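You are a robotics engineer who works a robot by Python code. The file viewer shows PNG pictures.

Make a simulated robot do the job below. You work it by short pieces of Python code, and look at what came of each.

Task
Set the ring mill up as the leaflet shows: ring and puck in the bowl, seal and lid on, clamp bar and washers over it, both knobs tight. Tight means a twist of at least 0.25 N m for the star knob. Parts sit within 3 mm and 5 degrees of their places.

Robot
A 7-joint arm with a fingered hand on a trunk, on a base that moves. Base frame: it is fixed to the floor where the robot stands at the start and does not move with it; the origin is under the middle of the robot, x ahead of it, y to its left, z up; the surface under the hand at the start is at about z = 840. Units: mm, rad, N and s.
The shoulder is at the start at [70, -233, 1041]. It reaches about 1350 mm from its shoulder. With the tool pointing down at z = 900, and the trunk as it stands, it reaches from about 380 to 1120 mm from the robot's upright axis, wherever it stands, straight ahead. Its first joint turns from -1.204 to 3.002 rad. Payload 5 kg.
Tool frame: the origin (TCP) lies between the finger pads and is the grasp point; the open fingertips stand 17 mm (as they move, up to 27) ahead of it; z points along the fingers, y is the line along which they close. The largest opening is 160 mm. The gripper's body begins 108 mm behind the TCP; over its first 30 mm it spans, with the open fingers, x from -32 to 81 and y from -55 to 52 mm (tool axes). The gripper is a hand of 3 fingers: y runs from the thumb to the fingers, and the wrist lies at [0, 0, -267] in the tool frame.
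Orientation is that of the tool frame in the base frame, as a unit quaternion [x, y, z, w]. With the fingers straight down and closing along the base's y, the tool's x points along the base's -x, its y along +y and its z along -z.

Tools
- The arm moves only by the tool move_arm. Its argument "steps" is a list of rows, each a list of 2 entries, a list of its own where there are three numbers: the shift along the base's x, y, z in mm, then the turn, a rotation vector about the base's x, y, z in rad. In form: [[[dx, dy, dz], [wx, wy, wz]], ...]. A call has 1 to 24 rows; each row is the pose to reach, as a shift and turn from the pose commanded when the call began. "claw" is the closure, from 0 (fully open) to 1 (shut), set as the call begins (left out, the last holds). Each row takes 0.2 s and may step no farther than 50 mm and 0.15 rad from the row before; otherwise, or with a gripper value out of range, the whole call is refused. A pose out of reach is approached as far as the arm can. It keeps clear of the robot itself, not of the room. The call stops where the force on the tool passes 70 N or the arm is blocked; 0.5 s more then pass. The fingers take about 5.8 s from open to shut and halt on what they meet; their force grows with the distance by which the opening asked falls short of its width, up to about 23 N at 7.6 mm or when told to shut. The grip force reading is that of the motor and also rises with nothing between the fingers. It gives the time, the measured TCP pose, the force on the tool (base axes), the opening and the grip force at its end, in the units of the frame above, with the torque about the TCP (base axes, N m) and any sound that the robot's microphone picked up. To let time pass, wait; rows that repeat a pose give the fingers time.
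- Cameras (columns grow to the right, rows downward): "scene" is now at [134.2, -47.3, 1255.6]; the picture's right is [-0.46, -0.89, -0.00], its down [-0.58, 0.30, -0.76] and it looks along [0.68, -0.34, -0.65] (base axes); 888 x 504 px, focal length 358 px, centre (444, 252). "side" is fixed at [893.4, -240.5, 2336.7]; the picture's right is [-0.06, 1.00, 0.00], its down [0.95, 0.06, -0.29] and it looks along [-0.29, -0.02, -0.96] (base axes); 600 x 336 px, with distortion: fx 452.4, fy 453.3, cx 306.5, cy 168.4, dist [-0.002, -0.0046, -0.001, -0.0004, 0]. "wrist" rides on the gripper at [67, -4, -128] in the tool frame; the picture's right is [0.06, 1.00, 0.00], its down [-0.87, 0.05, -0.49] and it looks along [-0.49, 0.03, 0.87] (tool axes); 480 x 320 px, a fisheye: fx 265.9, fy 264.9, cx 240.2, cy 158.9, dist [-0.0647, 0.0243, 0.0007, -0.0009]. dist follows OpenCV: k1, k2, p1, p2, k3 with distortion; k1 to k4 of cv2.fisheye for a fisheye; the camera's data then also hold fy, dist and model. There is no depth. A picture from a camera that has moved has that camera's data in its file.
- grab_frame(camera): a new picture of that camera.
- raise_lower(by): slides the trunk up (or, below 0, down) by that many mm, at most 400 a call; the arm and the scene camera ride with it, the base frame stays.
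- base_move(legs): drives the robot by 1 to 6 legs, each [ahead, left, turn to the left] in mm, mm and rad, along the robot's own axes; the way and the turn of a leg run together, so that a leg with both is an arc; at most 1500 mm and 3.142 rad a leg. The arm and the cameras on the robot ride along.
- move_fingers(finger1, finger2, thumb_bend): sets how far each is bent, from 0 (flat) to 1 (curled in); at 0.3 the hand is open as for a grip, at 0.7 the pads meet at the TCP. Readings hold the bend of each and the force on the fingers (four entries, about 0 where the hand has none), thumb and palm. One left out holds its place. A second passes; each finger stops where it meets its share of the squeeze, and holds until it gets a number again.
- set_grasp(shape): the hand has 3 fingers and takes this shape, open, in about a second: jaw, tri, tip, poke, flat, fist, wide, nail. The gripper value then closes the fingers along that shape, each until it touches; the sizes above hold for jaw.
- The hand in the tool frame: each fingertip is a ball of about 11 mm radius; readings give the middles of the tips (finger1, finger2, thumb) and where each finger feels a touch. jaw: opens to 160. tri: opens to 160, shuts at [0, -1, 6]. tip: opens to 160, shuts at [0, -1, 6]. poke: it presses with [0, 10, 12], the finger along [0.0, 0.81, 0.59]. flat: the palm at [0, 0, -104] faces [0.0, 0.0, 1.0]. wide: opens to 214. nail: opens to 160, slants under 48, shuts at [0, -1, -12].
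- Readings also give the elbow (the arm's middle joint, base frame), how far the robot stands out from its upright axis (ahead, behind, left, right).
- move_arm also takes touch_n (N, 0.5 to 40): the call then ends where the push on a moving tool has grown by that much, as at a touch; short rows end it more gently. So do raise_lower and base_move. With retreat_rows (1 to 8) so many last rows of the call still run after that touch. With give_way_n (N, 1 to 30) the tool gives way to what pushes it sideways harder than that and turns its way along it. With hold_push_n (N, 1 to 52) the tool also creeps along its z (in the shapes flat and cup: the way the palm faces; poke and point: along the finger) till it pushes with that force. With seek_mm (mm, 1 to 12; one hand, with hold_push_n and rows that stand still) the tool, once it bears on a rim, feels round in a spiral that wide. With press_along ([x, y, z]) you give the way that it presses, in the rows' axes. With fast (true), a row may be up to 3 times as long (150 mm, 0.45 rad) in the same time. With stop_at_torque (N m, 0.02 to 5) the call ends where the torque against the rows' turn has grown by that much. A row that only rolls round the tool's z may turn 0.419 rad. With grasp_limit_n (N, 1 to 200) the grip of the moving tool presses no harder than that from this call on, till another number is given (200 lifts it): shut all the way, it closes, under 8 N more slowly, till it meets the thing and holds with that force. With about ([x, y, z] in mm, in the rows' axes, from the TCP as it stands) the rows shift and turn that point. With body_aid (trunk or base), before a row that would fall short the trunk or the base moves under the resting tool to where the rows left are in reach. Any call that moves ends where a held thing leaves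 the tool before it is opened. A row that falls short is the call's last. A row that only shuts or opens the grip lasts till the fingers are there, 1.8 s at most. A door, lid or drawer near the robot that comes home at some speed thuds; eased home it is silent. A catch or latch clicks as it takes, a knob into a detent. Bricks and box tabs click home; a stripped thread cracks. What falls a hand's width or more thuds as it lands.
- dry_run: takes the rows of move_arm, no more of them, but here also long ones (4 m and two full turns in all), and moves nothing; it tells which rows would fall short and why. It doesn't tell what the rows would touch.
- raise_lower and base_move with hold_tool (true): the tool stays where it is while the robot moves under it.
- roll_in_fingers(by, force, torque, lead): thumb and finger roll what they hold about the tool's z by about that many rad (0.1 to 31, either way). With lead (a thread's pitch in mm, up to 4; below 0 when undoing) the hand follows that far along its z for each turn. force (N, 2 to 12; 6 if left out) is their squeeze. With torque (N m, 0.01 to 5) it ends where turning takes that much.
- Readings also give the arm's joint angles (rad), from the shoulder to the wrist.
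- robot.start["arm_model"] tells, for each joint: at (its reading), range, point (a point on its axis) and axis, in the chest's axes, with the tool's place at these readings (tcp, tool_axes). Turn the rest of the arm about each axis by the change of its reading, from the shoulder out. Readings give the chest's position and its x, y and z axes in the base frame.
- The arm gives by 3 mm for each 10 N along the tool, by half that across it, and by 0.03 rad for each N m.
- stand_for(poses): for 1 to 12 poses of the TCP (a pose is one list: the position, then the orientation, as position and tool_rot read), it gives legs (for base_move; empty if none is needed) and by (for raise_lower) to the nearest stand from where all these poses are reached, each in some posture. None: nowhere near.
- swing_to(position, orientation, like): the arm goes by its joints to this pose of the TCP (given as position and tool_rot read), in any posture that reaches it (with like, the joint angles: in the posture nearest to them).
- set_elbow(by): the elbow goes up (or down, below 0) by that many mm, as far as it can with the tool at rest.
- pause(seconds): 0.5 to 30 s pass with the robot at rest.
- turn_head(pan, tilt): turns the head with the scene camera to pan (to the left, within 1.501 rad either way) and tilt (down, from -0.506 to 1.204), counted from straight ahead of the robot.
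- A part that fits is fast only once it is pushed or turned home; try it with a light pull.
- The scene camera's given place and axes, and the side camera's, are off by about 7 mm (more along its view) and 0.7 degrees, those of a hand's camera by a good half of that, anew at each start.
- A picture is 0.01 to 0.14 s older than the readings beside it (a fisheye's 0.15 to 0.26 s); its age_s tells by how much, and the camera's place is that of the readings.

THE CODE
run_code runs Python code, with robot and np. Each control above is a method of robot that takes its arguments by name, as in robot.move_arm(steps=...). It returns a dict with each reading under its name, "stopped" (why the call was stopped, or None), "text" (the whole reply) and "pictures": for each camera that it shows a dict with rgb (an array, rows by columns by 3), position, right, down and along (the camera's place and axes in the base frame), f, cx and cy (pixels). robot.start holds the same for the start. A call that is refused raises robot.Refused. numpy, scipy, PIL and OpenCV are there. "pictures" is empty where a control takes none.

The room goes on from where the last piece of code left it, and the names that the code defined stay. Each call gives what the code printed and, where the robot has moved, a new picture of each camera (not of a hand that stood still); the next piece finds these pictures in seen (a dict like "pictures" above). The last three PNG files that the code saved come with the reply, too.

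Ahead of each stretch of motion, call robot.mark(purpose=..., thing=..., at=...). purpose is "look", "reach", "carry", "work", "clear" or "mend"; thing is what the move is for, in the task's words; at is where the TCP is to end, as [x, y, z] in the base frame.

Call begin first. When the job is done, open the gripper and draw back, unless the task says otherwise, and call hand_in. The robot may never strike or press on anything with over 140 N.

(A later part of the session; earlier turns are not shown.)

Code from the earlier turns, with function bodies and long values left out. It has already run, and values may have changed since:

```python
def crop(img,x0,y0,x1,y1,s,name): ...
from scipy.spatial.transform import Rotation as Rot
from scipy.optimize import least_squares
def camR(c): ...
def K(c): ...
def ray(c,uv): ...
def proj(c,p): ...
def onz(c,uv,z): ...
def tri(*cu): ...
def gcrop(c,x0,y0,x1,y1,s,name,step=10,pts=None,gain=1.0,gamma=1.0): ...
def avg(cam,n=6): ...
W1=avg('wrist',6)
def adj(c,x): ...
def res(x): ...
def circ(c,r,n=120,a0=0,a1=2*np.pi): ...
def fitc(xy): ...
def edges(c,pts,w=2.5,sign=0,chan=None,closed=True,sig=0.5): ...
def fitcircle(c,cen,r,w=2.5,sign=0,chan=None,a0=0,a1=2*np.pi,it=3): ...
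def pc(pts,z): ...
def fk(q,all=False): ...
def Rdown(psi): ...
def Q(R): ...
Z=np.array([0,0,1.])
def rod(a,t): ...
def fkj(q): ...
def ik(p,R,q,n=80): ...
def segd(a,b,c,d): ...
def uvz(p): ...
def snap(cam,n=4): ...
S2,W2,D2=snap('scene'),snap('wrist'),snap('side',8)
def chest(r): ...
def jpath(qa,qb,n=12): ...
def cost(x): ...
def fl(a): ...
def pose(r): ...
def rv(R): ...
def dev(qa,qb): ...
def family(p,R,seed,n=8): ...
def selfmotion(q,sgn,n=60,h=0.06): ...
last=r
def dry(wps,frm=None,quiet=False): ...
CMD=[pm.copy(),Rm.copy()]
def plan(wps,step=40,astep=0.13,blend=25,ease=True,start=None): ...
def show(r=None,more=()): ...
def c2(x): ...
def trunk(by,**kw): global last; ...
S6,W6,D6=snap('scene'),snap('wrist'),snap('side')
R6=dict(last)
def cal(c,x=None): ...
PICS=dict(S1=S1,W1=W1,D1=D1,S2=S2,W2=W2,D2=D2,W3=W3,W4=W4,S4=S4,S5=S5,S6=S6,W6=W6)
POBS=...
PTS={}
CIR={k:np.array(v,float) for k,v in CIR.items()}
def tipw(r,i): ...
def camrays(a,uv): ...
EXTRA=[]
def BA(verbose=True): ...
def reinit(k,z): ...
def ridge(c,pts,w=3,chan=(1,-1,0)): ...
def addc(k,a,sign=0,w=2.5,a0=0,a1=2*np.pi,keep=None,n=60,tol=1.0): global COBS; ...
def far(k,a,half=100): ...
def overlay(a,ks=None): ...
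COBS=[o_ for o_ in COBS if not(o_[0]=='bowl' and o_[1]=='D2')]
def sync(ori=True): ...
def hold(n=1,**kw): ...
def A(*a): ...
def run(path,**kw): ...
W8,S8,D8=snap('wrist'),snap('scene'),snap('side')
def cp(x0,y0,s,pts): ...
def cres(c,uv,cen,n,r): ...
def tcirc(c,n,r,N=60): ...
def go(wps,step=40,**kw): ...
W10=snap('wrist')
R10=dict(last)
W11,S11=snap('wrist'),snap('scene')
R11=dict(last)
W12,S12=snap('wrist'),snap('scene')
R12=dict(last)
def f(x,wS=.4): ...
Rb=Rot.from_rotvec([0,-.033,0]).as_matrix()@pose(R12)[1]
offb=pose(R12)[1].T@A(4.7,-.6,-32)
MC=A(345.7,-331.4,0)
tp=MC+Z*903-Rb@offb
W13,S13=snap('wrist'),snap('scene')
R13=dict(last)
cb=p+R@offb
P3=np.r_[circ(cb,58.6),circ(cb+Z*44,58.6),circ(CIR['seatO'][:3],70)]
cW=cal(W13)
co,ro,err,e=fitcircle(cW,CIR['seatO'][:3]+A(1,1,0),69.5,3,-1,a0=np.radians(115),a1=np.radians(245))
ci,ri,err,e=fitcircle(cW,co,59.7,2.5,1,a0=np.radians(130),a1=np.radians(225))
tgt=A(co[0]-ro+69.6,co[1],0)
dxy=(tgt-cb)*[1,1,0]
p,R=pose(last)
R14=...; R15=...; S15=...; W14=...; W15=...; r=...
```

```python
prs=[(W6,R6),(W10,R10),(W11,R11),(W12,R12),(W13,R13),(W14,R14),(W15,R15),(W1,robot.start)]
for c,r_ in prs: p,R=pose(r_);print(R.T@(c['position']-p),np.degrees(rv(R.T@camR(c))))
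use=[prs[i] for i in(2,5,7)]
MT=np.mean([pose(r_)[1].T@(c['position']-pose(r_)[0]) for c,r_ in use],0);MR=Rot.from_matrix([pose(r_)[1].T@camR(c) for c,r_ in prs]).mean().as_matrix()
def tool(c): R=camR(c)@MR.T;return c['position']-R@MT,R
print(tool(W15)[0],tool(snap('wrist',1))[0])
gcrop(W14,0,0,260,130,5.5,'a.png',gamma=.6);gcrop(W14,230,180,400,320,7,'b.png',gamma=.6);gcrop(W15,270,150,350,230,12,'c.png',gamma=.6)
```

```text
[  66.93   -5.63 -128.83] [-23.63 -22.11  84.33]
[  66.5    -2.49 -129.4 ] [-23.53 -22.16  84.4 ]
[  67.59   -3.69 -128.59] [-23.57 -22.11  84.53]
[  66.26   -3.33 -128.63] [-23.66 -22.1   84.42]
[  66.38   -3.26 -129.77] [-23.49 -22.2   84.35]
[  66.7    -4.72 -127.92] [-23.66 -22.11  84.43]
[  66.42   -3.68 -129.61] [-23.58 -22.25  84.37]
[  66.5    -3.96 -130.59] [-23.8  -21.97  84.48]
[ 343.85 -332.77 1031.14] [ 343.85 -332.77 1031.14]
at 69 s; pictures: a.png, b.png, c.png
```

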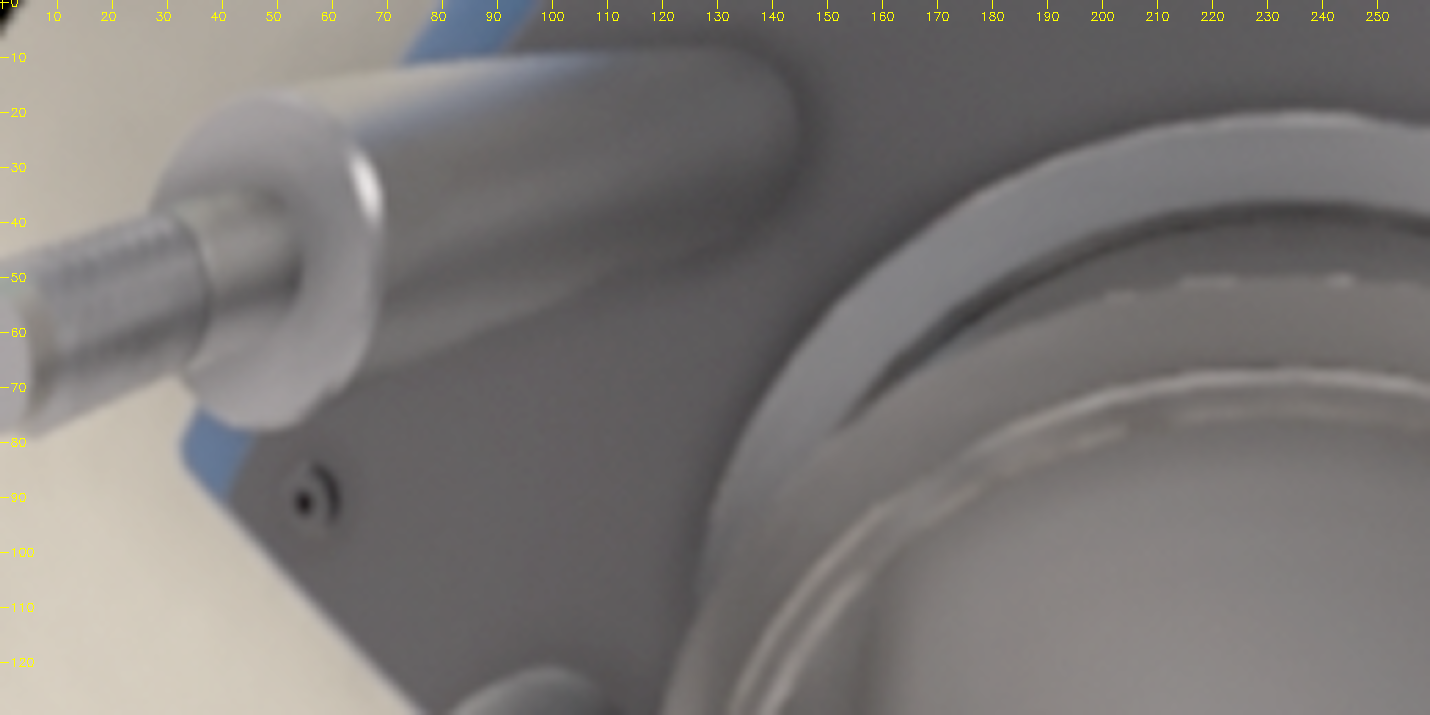

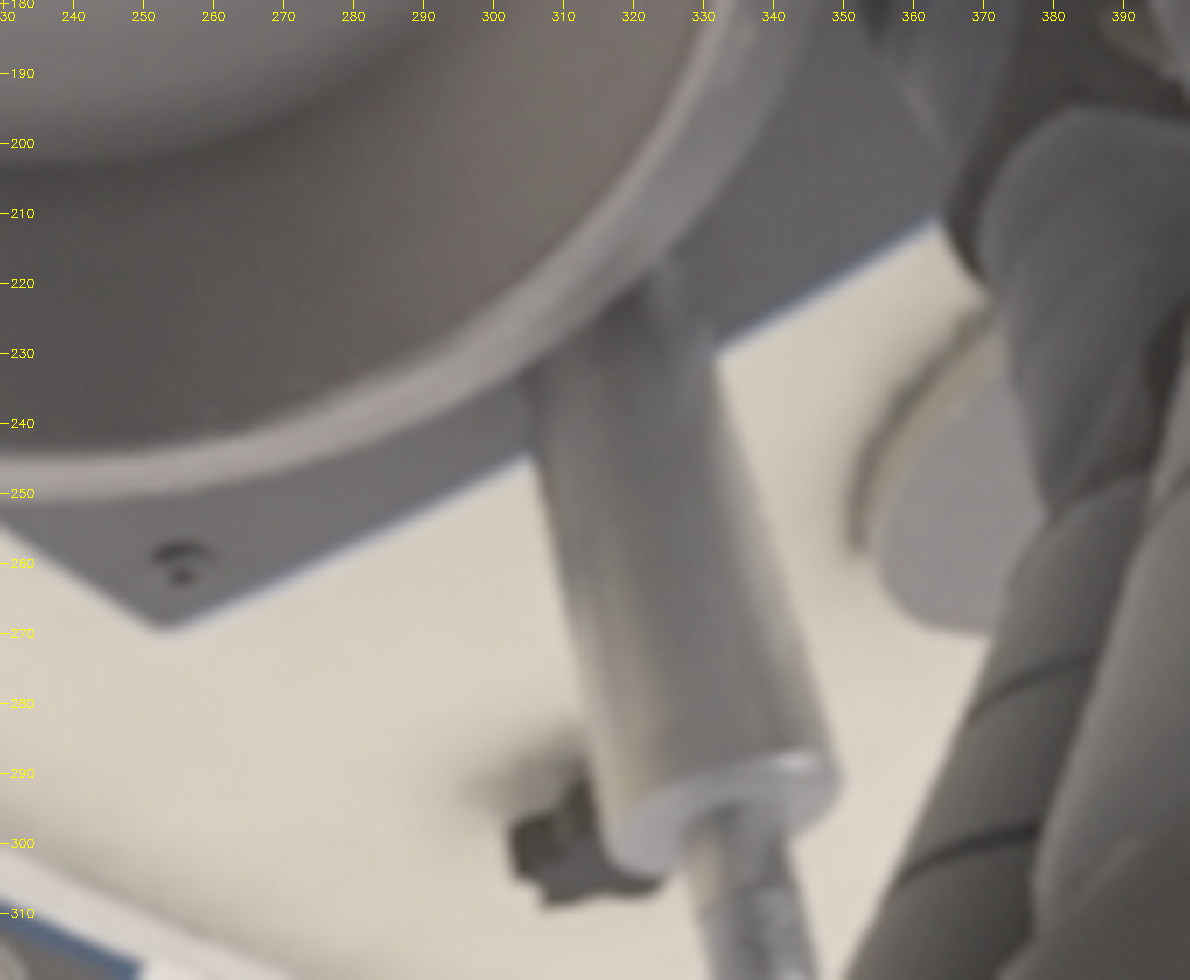

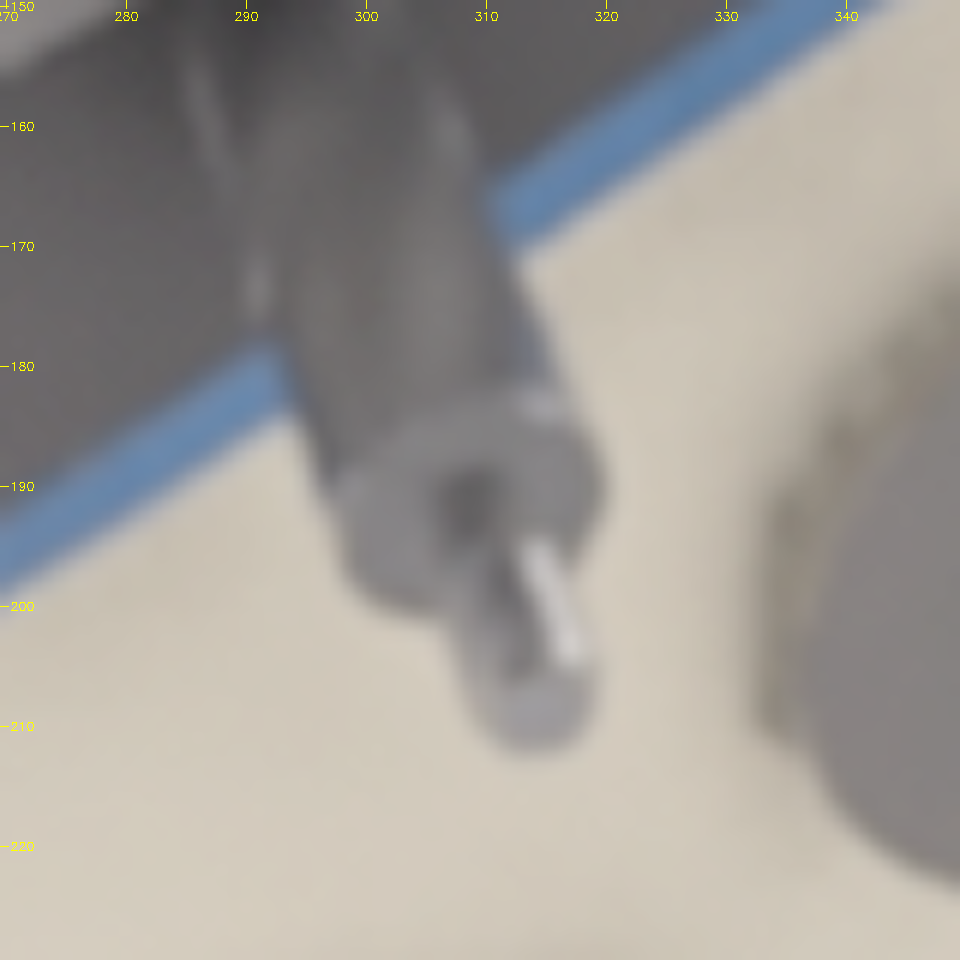

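```python
MT=A(66.7,-3.9,-128.7)
PICS.update(W12=W12,W13=W13,W14=W14,W15=W15,S15=S15)
def addm(k,a,pts):
    global COBS
    COBS=[o_ for o_ in COBS if not(o_[0]==k and o_[1]==a)]+[(k,a,np.array(pts))]
CIR['postR']=A(278,-397,965,12);CIR['postL']=A(413,-264,965,12);CIR['lipI']=A(346.5,-330.5,937.5,48.5);CIR['sh']=A(346.5,-330.5,933.5,58.5);CIR['floor']=A(346.5,-330.5,899,48.5);CIR['stR']=A(278,-397,989,5)
addm('postR','W14',cp(0,0,5.5,[(270,93),(215,112),(170,163),(325,110),(365,152),(383,215),(376,300),(345,380),(300,420),(255,431),(215,418),(190,388)]))
addm('postR','W15',cp(100,0,5,[(275,40),(318,58),(338,105),(322,158),(290,184),(255,192),(215,177),(230,52),(205,75)]))
addm('postR','W12',cp(105,0,5,[(293,36),(335,55),(354,100),(338,145),(282,172),(240,160),(245,50)]))
addm('postR','S15',cp(455,200,8,[(1181,275),(1195,253),(1200,303),(1250,322),(1295,316),(1311,295),(1302,270)]))
addm('postL','S15',cp(455,200,8,[(69,305),(85,278),(90,332),(135,342),(178,330),(196,300),(180,275)]))
addm('postL','W14',cp(230,180,7,[(608,845),(625,812),(680,777),(750,756),(800,750),(835,762),(841,785),(820,820),(630,872),(665,875)]))
addm('postL','W15',cp(270,150,12,[(335,530),(350,580),(410,613),(360,470),(430,415),(520,388),(580,425),(606,490),(590,545)]))
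addm('lipI','W15',cp(100,0,5,[(700,771),(580,750),(480,680),(425,580),(414,500),(440,385),(820,745),(920,670),(975,570),(987,490),(960,380),(890,296),(800,248),(700,233),(600,247),(510,298)]))
addm('lipI','S15',cp(455,200,8,[(385,405),(400,345),(450,297),(400,470),(460,540),(560,594),(700,617),(820,603),(910,560),(951,490),(945,420),(900,350),(820,295),(740,268)]))
addm('sh','S15',cp(455,200,8,[(322,420),(345,335),(410,280),(340,500),(420,590),(560,656),(700,675),(850,655),(960,595),(1008,500),(995,415),(930,338)]))
addm('sh','W15',cp(100,0,5,[(700,815),(560,790),(450,718),(385,615),(840,788),(950,712),(1020,605),(1046,500),(700,165),(800,178),(600,180),(500,226),(890,222)]))
addm('floor','W15',cp(100,0,5,[(700,687),(600,668),(520,608),(800,665),(880,603),(935,510),(946,440),(470,500)]))
addm('floor','S15',cp(455,200,8,[(420,445),(500,418),(600,412),(700,424),(790,462),(870,525)]))
addm('stR','W15',cp(100,0,5,[(175,122),(185,95),(210,86),(232,100),(238,125),(226,150),(203,159),(183,148)]))
POBS+=[('studL','W15',(313.8,208.3)),('studR','W15',(140.8,24.0)),('sFR','W14',(54.7,91)),('sFR','W15',(120,60.3)),('sFL','W14',(255.6,261.9)),('sFL','W15',(254,193.2)),('sFR','S15',(589.8,244.6)),('sFL','S2',(455.6,246.5))]
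addc('seatO','W15',-1,w=3,a0=np.radians(85),a1=np.radians(275))
for a in('W12','W13','W14'):addc('seatO',a,-1,w=4,a0=np.radians(120),a1=np.radians(240))
CIR['ringO']=A(536,-692,873,38);CIR['ringI']=A(536,-692,873,29)
addm('ringO','S1',[(612.3,180),(627,173.5),(645,179),(651.3,186.5),(638,192.3),(620,188)]);addm('ringI','S1',[(616.5,180.5),(628,175.8),(641,179.5),(646.5,186),(636,189.5),(622,186.2)])
addm('ringO','S2',cp(420,150,5,[(533,95),(555,66),(610,53),(670,67),(696,98),(672,121),(620,128),(560,119)]))
addm('ringO','W2',cp(220,0,5,[(575,1106),(530,1090),(515,1055),(630,1085),(665,1030),(645,985),(600,972),(545,998)]))
addm('ringO','W1',cp(100,0,3.5,[(74,90),(95,138),(138,152),(190,130),(216,80),(200,30),(160,12),(100,35)]))
EXTRA[:]=[lambda pt,ci:(ci['lipI'][:2]-ci['sh'][:2])/.1,lambda pt,ci:(ci['floor'][[0,1,3]]-ci['lipI'][[0,1,3]])/.1,lambda pt,ci:(ci['postR'][:2]-pt['studR'][:2])/.1,lambda pt,ci:(ci['stR'][:3]-pt['studR'])/.1,lambda pt,ci:(ci['postL'][:2]-pt['studL'][:2])/.1,lambda pt,ci:(ci['postL'][2:]-ci['postR'][2:])/.1,lambda pt,ci:(pt['studL'][2]-pt['studR'][2])/.1,lambda pt,ci:((ci['postL']+ci['postR'])[:2]/2-ci['seatO'][:2])/.15,lambda pt,ci:(ci['ringO'][:3]-ci['ringI'][:3])/.2]
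BA()
```

```text
Traceback (most recent call last):
  File "code50", line 31, in <module>
    BA()
    ~~^^
  File "code32", line 30, in BA
    x0=np.r_[np.concatenate([MO[c] for c in cams]),np.concatenate([PTS[k] for k in pk]),np.concatenate([CIR[k] for k in ck]) if ck else [],11,11.5,np.zeros(3*len(pics))]
                                                                   ~~~^^^
KeyError: 'sFL'
at 69 s; pictures: none, as the robot has not moved
```

```python
def initpts():
    for k in set(o_[0] for o_ in POBS)-set(PTS): PTS[k]=tri(*[(cal(PICS[a]),uv) for kk,a,uv in POBS if kk==k])[0]
initpts();BA()
```

```text
pt lfBR W1 1.04
  pt lfTR S1 1.15
  c seatO S1 60 bias -0.13 rms 0.21;  c seatO S2 60 bias -0.13 rms 0.21;  c seatO S6 60 bias -0.14 rms 0.25;  c seatO D2 59 bias 0.01 rms 0.24;  c seatO W2 57 bias 0.10 rms 0.22;  c bowl S1 56 bias -0.01 rms 0.32;  c lid S1 60 bias -0.09 rms 0.17;  c w1 S1 60 bias -0.00 rms 0.19;  c bowl S2 60 bias 0.05 rms 0.22;  c lid S2 60 bias -0.07 rms 0.17;  c w1 S2 60 bias -0.05 rms 0.24;  c bowl S6 56 bias 0.07 rms 0.27;  c lid S6 60 bias -0.09 rms 0.15;  c w1 S6 60 bias -0.06 rms 0.22;  c bowl W6 60 bias -0.06 rms 0.18;  c w1 W6 60 bias 0.10 rms 0.43;  c lid D2 59 bias 0.24 rms 0.29;  c w1 D2 58 bias -0.08 rms 0.21;  c lid W1 60 bias 0.31 rms 0.20;  c seal S1 60 bias -0.03 rms 0.17;  c seal S2 60 bias -0.09 rms 0.17;  c seal S6 60 bias -0.12 rms 0.13;  c seal D2 57 bias -0.03 rms 0.14;  c seal W1 60 bias 0.21 rms 0.10;  c postR W14 12 bias -0.45 rms 0.54;  c postR W15 9 bias 0.60 rms 0.19;  c postR W12 7 bias 0.60 rms 0.41;  c postR S15 7 bias -0.14 rms 0.34;  c postL S15 7 bias -0.16 rms 0.29;  c postL W14 10 bias 0.69 rms 0.55;  c postL W15 9 bias -0.60 rms 0.65;  c lipI W15 16 bias -0.02 rms 0.41;  c lipI S15 14 bias 0.49 rms 0.72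;  c sh S15 12 bias 0.01 rms 0.93;  c sh W15 13 bias 0.00 rms 0.39;  c floor W15 8 bias -0.82 rms 0.96;  c floor S15 6 bias 0.30 rms 0.50;  c stR W15 8 bias 0.00 rms 0.43;  c seatO W15 60 bias 0.28 rms 0.28;  c seatO W12 60 bias -0.19 rms 0.15;  c seatO W13 60 bias -0.00 rms 0.33;  c seatO W14 60 bias 0.05 rms 0.41;  c ringO S1 6 bias -0.01 rms 0.22;  c ringI S1 6 bias 0.00 rms 0.32;  c ringO S2 8 bias 0.26 rms 1.01;  c ringO W2 8 bias 0.31 rms 0.90;  c ringO W1 8 bias -0.77 rms 0.48;  tip W6 [-0.13  0.11 -0.14 -0.06]
  tip W6 [ 0.07 -0.12 -0.48 -0.64 -0.15]
  tip W6 [-0.04  0.14 -0.22 -0.69]
  tip S6 [0.75 1.07 0.16]
  tip S6 [ 0.5  -1.16  0.59]
  tip S5 [ 0.7   0.21 -0.5  -0.14]

cost 275.79184871549586 tip r [10.59 11.48]
scene [ 2.12  7.19 -7.85 -0.68 -0.23 -0.56] [0.76 0.74 0.55 0.08 0.07 0.05]
wrist [ 1.24 -1.91  9.87 -0.2   0.06  0.04] [0.43 0.39 0.56 0.06 0.07 0.06]
side [-0.56  0.83 -9.17 -0.09 -0.18 -0.17] [3.5  3.56 1.85 0.14 0.13 0.08]
barL [ 568.38 -473.5   851.16] [0.82 0.82 1.18]
barR [ 431.84 -605.79  851.43] [1.01 1.06 1.29]
ic [ 854.73 -182.71  918.84] [3.12 1.88 2.56]
ic2 [ 861.09 -158.47  895.97] [3.25 1.71 2.83]
ic3 [ 889.78 -135.71  903.35] [4.14 1.73 3.23]
lfBL [896.43 -84.72 844.21] [1.71 0.86 1.64]
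lfBR [ 597.3  -376.86  844.7 ] [0.83 0.76 0.95]
lfTR [ 704.66 -484.84 1104.05] [1.14 0.66 1.35]
plFL [ 492.98 -304.9   888.98] [0.82 0.77 1.01]
plFR [ 315.79 -477.86  888.21] [0.85 0.88 1.2 ]
plNL [ 378.54 -186.1   887.06] [1.08 0.98 1.8 ]
plNR [ 200.34 -359.23  886.12] [0.71 1.73 1.98]
puck [ 786.88 -540.62  863.34] [1.69 1.1  3.39]
sFL [ 473.7  -305.1   892.54] [1.01 0.59 1.05]
sFR [ 316.11 -457.8   892.44] [0.65 1.27 1.63]
studL [ 415.06 -265.14  987.93] [0.44 0.42 0.64]
studR [ 278.7  -397.31  987.93] [0.43 0.43 0.64]
t1 [ 251.19 -747.21  842.54] [1.11 1.39 1.96]
t2 [ 227.99 -722.85  842.98] [1.04 1.28 1.88]
t3 [ 295.08 -656.81  843.58] [1.08 1.14 1.7 ]
wash2 [ 863.74 -488.1   842.8 ] [1.81 1.13 3.07]
bowl [697.98   0.49 884.57  58.31] [0.54 0.43 0.74 0.22]
floor [ 346.98 -331.38  898.95   49.05] [0.43 0.43 0.86 0.24]
lid [ 508.45 -112.79  852.7    58.86] [0.55 0.46 0.76 0.3 ]
lipI [ 346.98 -331.39  936.47   49.08] [0.42 0.42 0.67 0.22]
postL [ 415.06 -265.13  965.03   11.01] [0.43 0.42 0.55 0.15]
postR [ 278.56 -397.26  964.98   11.  ] [0.42 0.42 0.55 0.13]
ringI [ 537.82 -693.38  867.89   28.75] [0.74 0.7  0.9  0.6 ]
ringO [ 537.73 -693.38  867.79   38.32] [0.72 0.67 0.89 0.41]
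seal [ 644.08 -581.11  840.91   56.13] [0.64 0.62 0.87 0.29]
seatO [ 346.65 -331.34  896.19   70.07] [0.41 0.41 0.62 0.15]
sh [ 347.04 -331.38  933.2    60.09] [0.43 0.43 0.69 0.21]
stR [ 278.8  -397.36  987.95    4.67] [0.43 0.43 0.64 0.16]
w1 [618.83  97.25 844.76  14.29] [0.51 0.46 0.74 0.21]
at 69 s; pictures: none, as the robot has not moved
```

```python
MC=A(347,-331.4,0)
robot.mark(purpose='reach',thing='ring',at=[537.8,-693.4,872])
sync();path=plan([(A(400,-420,1045),Rdown(0)),A(530,-680,970),A(537.8,-693.4,902)],step=42,blend=25);t=dry(path)
if t.startswith('every'):
    r=run(path,claw=0.36);show(r,('fingertips',))
    W16,S16=snap('wrist'),snap('scene');R16=dict(last)
    gcrop(W16,140,50,340,210,6.5,'a.png',gamma=.55,pts=overlay(W16,['ringO','ringI']));gcrop(S16,490,90,610,200,10,'b.png',gamma=.6)
```

```text
every row is in reach
stop: None | p [ 539.9 -693.5  903.9] cmd [ 537.8 -693.4  902. ] psi 0.2 z [-0.0, 0.002, -1.0] | F [-0.5, 0.8, 0.3] M [-0.02, -0.03, -0.02] w 102.2 g 0.1 | q [2.234, 0.422, -2.379, 1.368, -1.21, 0.677, 0.03] chest z 1040.7 ('fingertips', [[15.0, 61.1, 7.2], [-15.4, 62.3, 6.9], [0.6, -64.2, 4.9]])
    {"joints allow a turn about the tool's z of": [2.967, -3.142], 'stops so far': 1}
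at 72 s; pictures: scene, wrist, side, a.png, b.png
```

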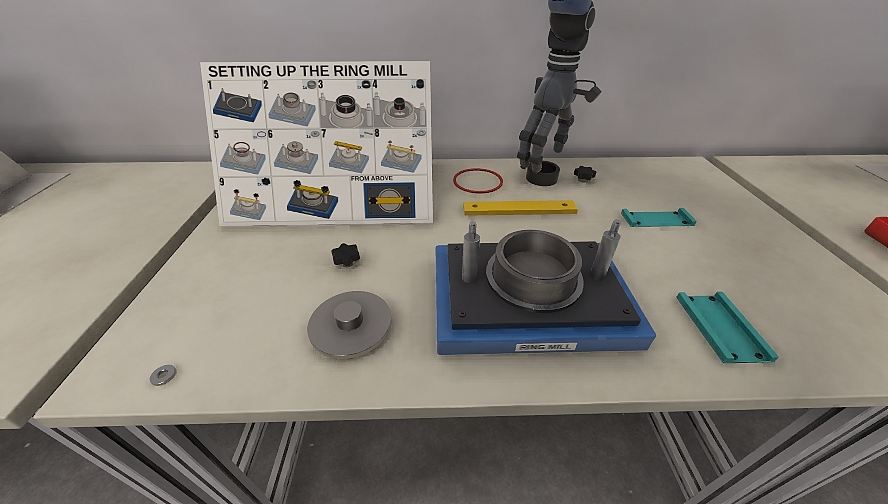

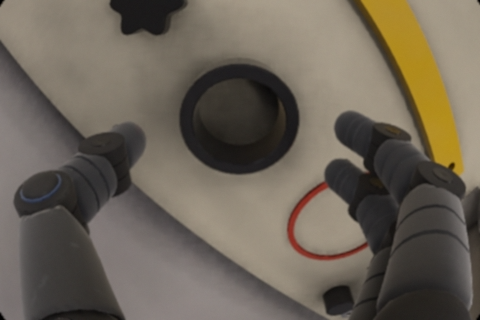

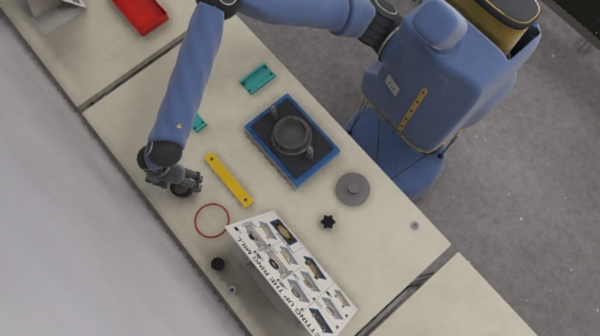

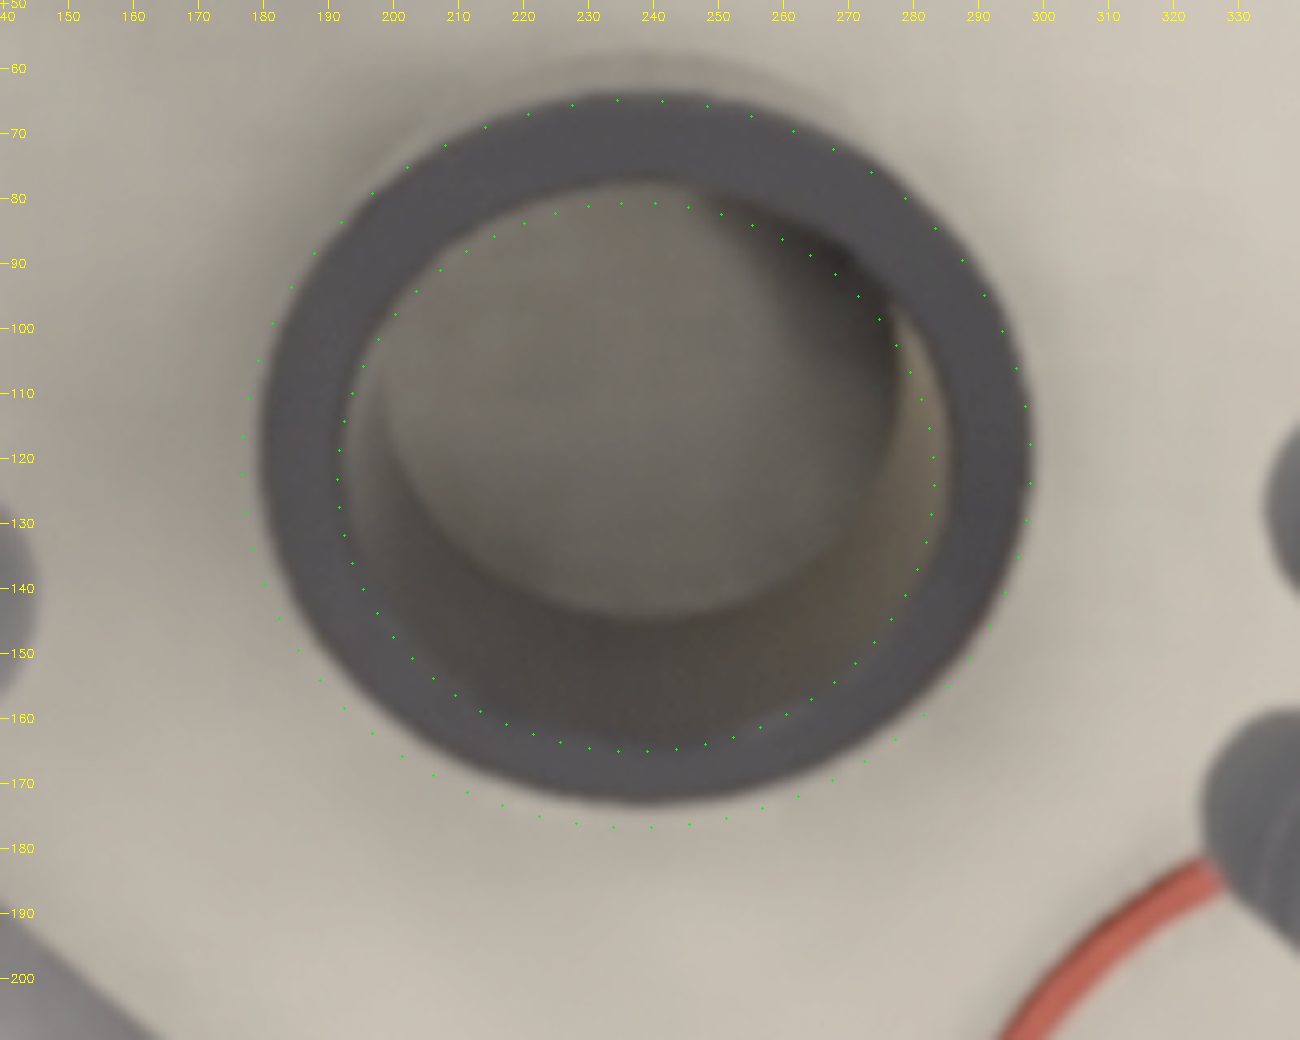

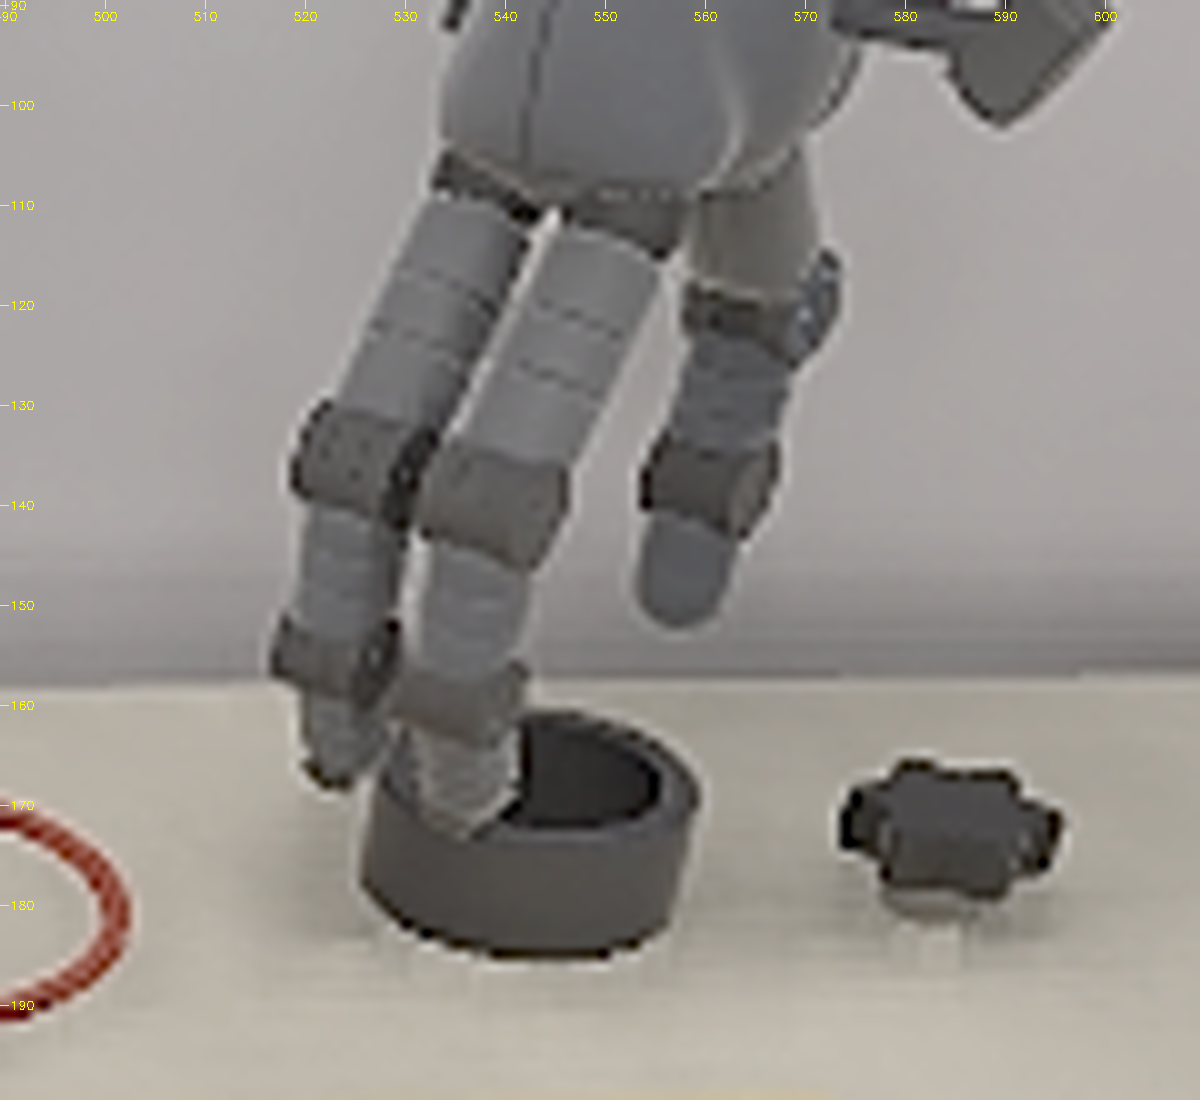

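```python
cW=cal(W16)
_,_,_,eo=fitcircle(cW,A(536,-693,869),37.3,3,1)
ei=cp(140,50,6.5,[(640,181),(530,202),(430,265),(365,360),(343,460),(950,450),(935,360),(900,305),(930,560),(875,648),(770,715),(650,742),(520,714)])
eb=cp(140,50,6.5,[(650,620),(560,603),(470,550),(410,470),(740,605),(820,560),(880,470),(898,380)])
f=lambda x:np.r_[cres(cW,eo,x[:3],Z,x[3])*.5,cres(cW,ei,x[:3],Z,x[4]),cres(cW,eb,A(x[0],x[1],840),Z,x[4])]
s=least_squares(f,[536,-693,869,37,29]);print(s.x,np.round(s.fun[-21:],1));RG=s.x.copy()
cS=cal(S2);print([ (z,fitc(onz(cS,cp(420,150,5,[(533,95),(555,66),(610,53),(670,67),(696,98),(672,121),(620,128),(560,119)]),z))[0]) for z in(868,872)],fitc(onz(cS,cp(420,150,5,[(530,140),(545,163),(580,176),(615,180),(655,175),(683,158)]),840))[0])
def wtool(uv):
    c=dict(W16);c['position']=MT.copy();c['right'],c['down'],c['along']=MR.T;return cal(c)
WT=wtool(0)
def onx(uv,x): d=ray(WT,uv)[0];return WT['position']+d*(x-WT['position'][0])/d[0]
print('open  thumb',onx((52,184),14),onx((69,141.5),12.5),'f1',onx((441,173),29),onx((413,133),27.5))
print('w=102 thumb',onx((41,187),14),onx((100,142),12.5),'f1',onx((440,175),29),onx((391,131),27.5))
cD=cal(D8);print('box',onz(cD,[(375.5,254),(381.5,254)],945.4+140)-A(699.8,-54.8,0))
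gcrop(W16,0,90,480,260,3,'a.png',gamma=.6,step=20)
```

```text
[ 535.78 -692.54  868.38   37.46   29.  ] [-0.  -0.  -0.1 -0.2 -0.   0.1  0.6  0.2  0.1  0.3 -0.1  0.2 -0.1  0.4 -0.  -0.3 -0.3  0.5  0.4 -0.7 -1.2]
[(868, array([ 538.57, -692.12,   39.13])), (872, array([ 534.91, -684.57,   38.72]))] [ 536.88 -692.48   36.71]
open  thumb [ 14.   -67.44 -57.44] [ 12.5  -83.27 -20.72] f1 [ 29.    69.3  -60.73] [ 27.5   83.51 -21.32]
w=102 thumb [ 14.   -71.51 -60.1 ] [ 12.5  -64.28 -20.12] f1 [ 29.    67.55 -62.09] [ 27.5   68.28 -22.7 ]
box [[  50.05   -7.97 1085.4 ]
 [  48.99    8.52 1085.4 ]]
at 72 s; pictures: a.png
```

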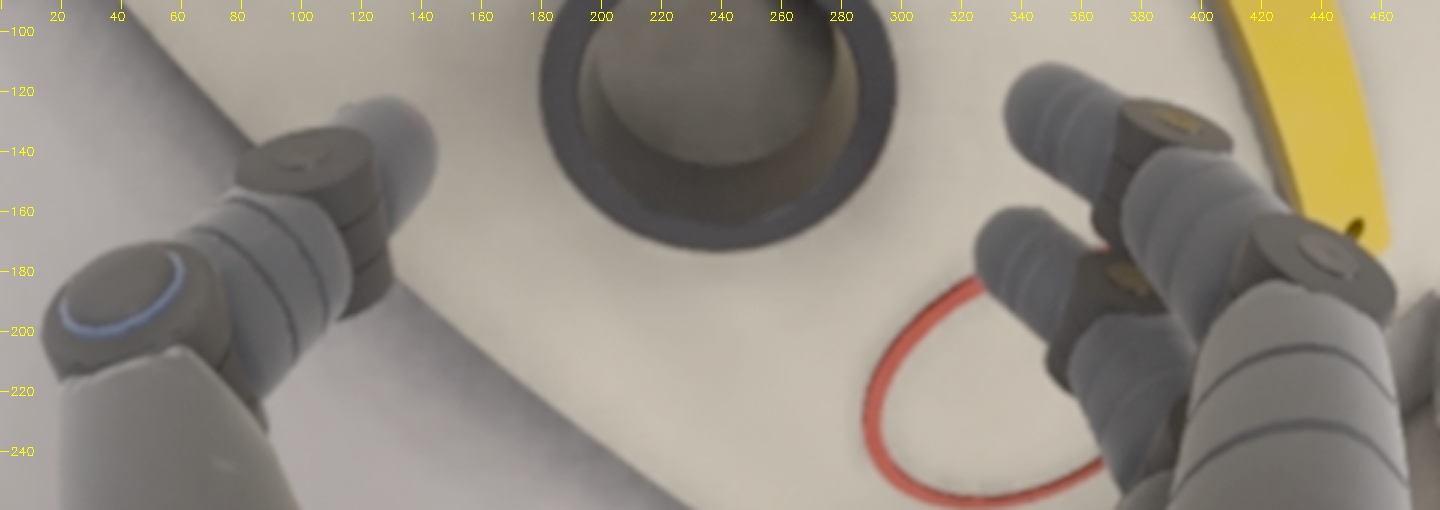

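```python
def resync():
    c=snap('wrist',1);CMD[0],CMD[1]=tool(c);return c
def go(wps,step=40,**kw):
    resync();pk={k:kw.pop(k) for k in('astep','blend','ease') if k in kw}
    return run(plan(wps,step=step,**pk),**kw)
pg=A(535.8,-693,874)
robot.mark(purpose='reach',thing='ring',at=fl(pg))
r=go([(pg+Z*16,Rdown(0)),pg],step=6,blend=3,touch_n=4,claw=0.42);show(r)
c=resync();cc,rr,err,_=fitcircle(cal(c),RG[:3],37.5,4,1);print(CMD[0],cc,rr,err)
if not r['stopped'] and 'touch' not in r and np.linalg.norm((cc-CMD[0])[:2])<2.5:
    r=hold(1,claw=1.0,grasp_limit_n=14);show(r,('fingertips','finger forces'))
```

```text
stop: None | p [ 536.7 -694.7  875.1] cmd [ 535.8 -693.   874. ] psi -0.5 z [0.0, 0.002, -1.0] | F [0.1, 0.1, -0.4] M [0.02, -0.03, -0.02] w 91.7 g 0.1 | q [2.183, 0.454, -2.325, 1.379, -1.232, 0.614, 0.038] chest z 1041.8
    {"joints allow a turn about the tool's z of": [2.967, -3.142], 'stops so far': 1}
[ 537.54 -694.13  875.77] [ 536.88 -692.56  868.38] 37.602525736160516 0.04206445693911576
stop: None | p [ 536.4 -694.6  875.2] cmd [ 537.54 -694.13  875.77] psi -0.5 z [0.0, 0.002, -1.0] | F [0.2, -1.7, -0.4] M [-0.01, 0.01, -0.03] w 67.3 g 14.6 | q [2.185, 0.456, -2.325, 1.381, -1.23, 0.614, 0.04] chest z 1041.8 ('fingertips', [[15.4, 43.2, 7.0], [-14.8, 44.1, 5.9], [1.1, -45.5, 4.8]]) ('finger forces', [6.3, 6.2, 0.0, 0.1, 13.3, 0.0])
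    {'mean force': [0.16, -0.26, 0.0], 'touch': [[13.2, 35.7, 5.9], [-11.5, 36.2, 5.7], [-0.4, -36.9, 5.6]], "joints allow a turn about the tool's z of": [2.967, -3.142], 'stops so far': 1}
at 76 s; pictures: scene, wrist, side
```

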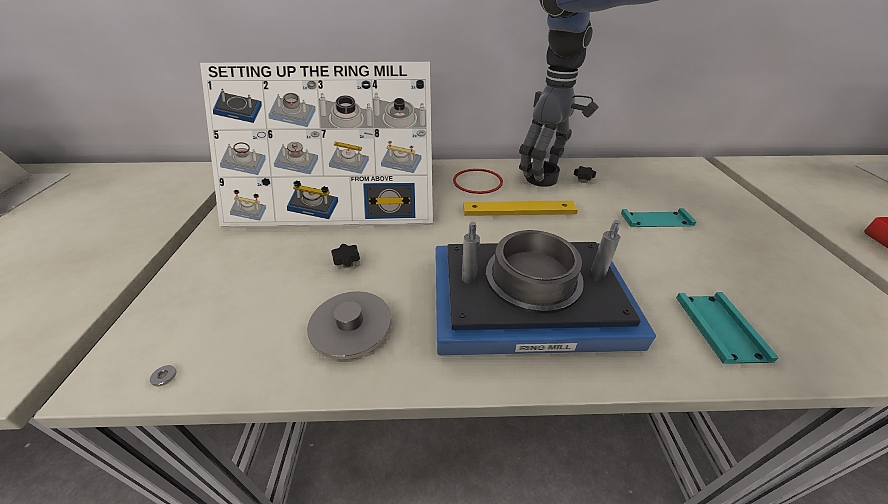

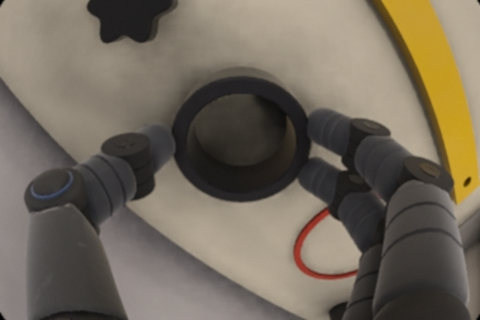

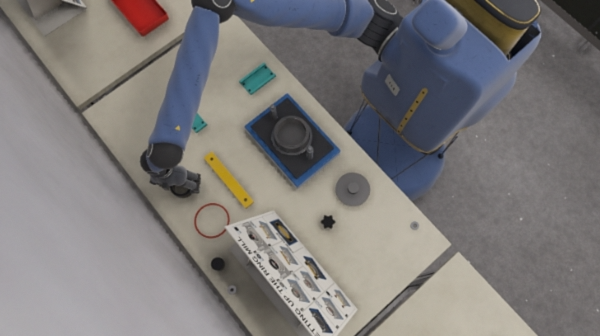

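```python
W17=snap('wrist');p,R=tool(W17);cc,rr,err,_=fitcircle(cal(W17),RG[:3],37.5,4,1);print(p,cc-p,rr)
robot.mark(purpose='carry',thing='ring',at=[347,-331.4,956])
r=go([p+Z*25],step=10);show(r,('finger forces',))
if r['contact_force'][2]<-1.5 and r['grasp_force']>8:
    resync();path=plan([(A(525,-670,1000),Rdown(0)),A(420,-440,1060),MC+Z*1055,MC+Z*985],step=36,blend=22);t=dry(path)
    if t.startswith('every'):
        r=run(path);show(r,('fingertips','finger forces'))
        W18,S18=snap('wrist'),snap('scene');R18=dict(last)
        gcrop(W18,130,20,350,220,6,'a.png',gamma=.55,pts=overlay(W18,['lipI','sh']));gcrop(S18,480,180,610,300,9,'b.png',gamma=.6)
```

```text
[ 537.23 -694.08  875.81] [ 0.23  2.14 -7.43] 38.18625848016746
stop: None | p [ 537.2 -695.2  901.7] cmd [ 537.23 -694.08  900.81] psi -0.5 z [0.0, 0.002, -1.0] | F [-0.3, 0.0, -4.2] M [-0.01, 0.01, 0.02] w 67.3 g 13.4 | q [2.208, 0.447, -2.323, 1.363, -1.26, 0.639, 0.016] chest z 1041.8 ('finger forces', [6.7, 6.2, 0.1, 0.0, 12.4, 0.0])
    {'touch': [[13.8, 35.7, 5.9], [-11.8, 37.3, 6.0], [-1.4, -36.5, 5.2]], "joints allow a turn about the tool's z of": [2.967, -3.142], 'stops so far': 1}
every row is in reach
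stop: None | p [ 348.7 -330.7  984.7] cmd [ 347.  -331.4  985. ] psi 0.1 z [-0.004, -0.0, -1.0] | F [-0.6, -0.1, -4.5] M [0.02, -0.01, 0.0] w 67.3 g 13.7 | q [2.576, 0.658, -2.04, 2.309, -1.19, 0.695, 0.806] chest z 1041.1 ('fingertips', [[14.7, 44.1, 6.0], [-15.5, 43.5, 7.0], [1.1, -45.5, 4.8]]) ('finger forces', [6.6, 6.2, 0.1, 0.0, 12.4, 0.1])
    {'touch': [[12.9, 36.1, 5.8], [-12.4, 37.2, 6.8], [-0.9, -37.9, 5.5]], "joints allow a turn about the tool's z of": [2.094, -3.84], 'stops so far': 1}
at 82 s; pictures: scene, wrist, side, a.png, b.png
```

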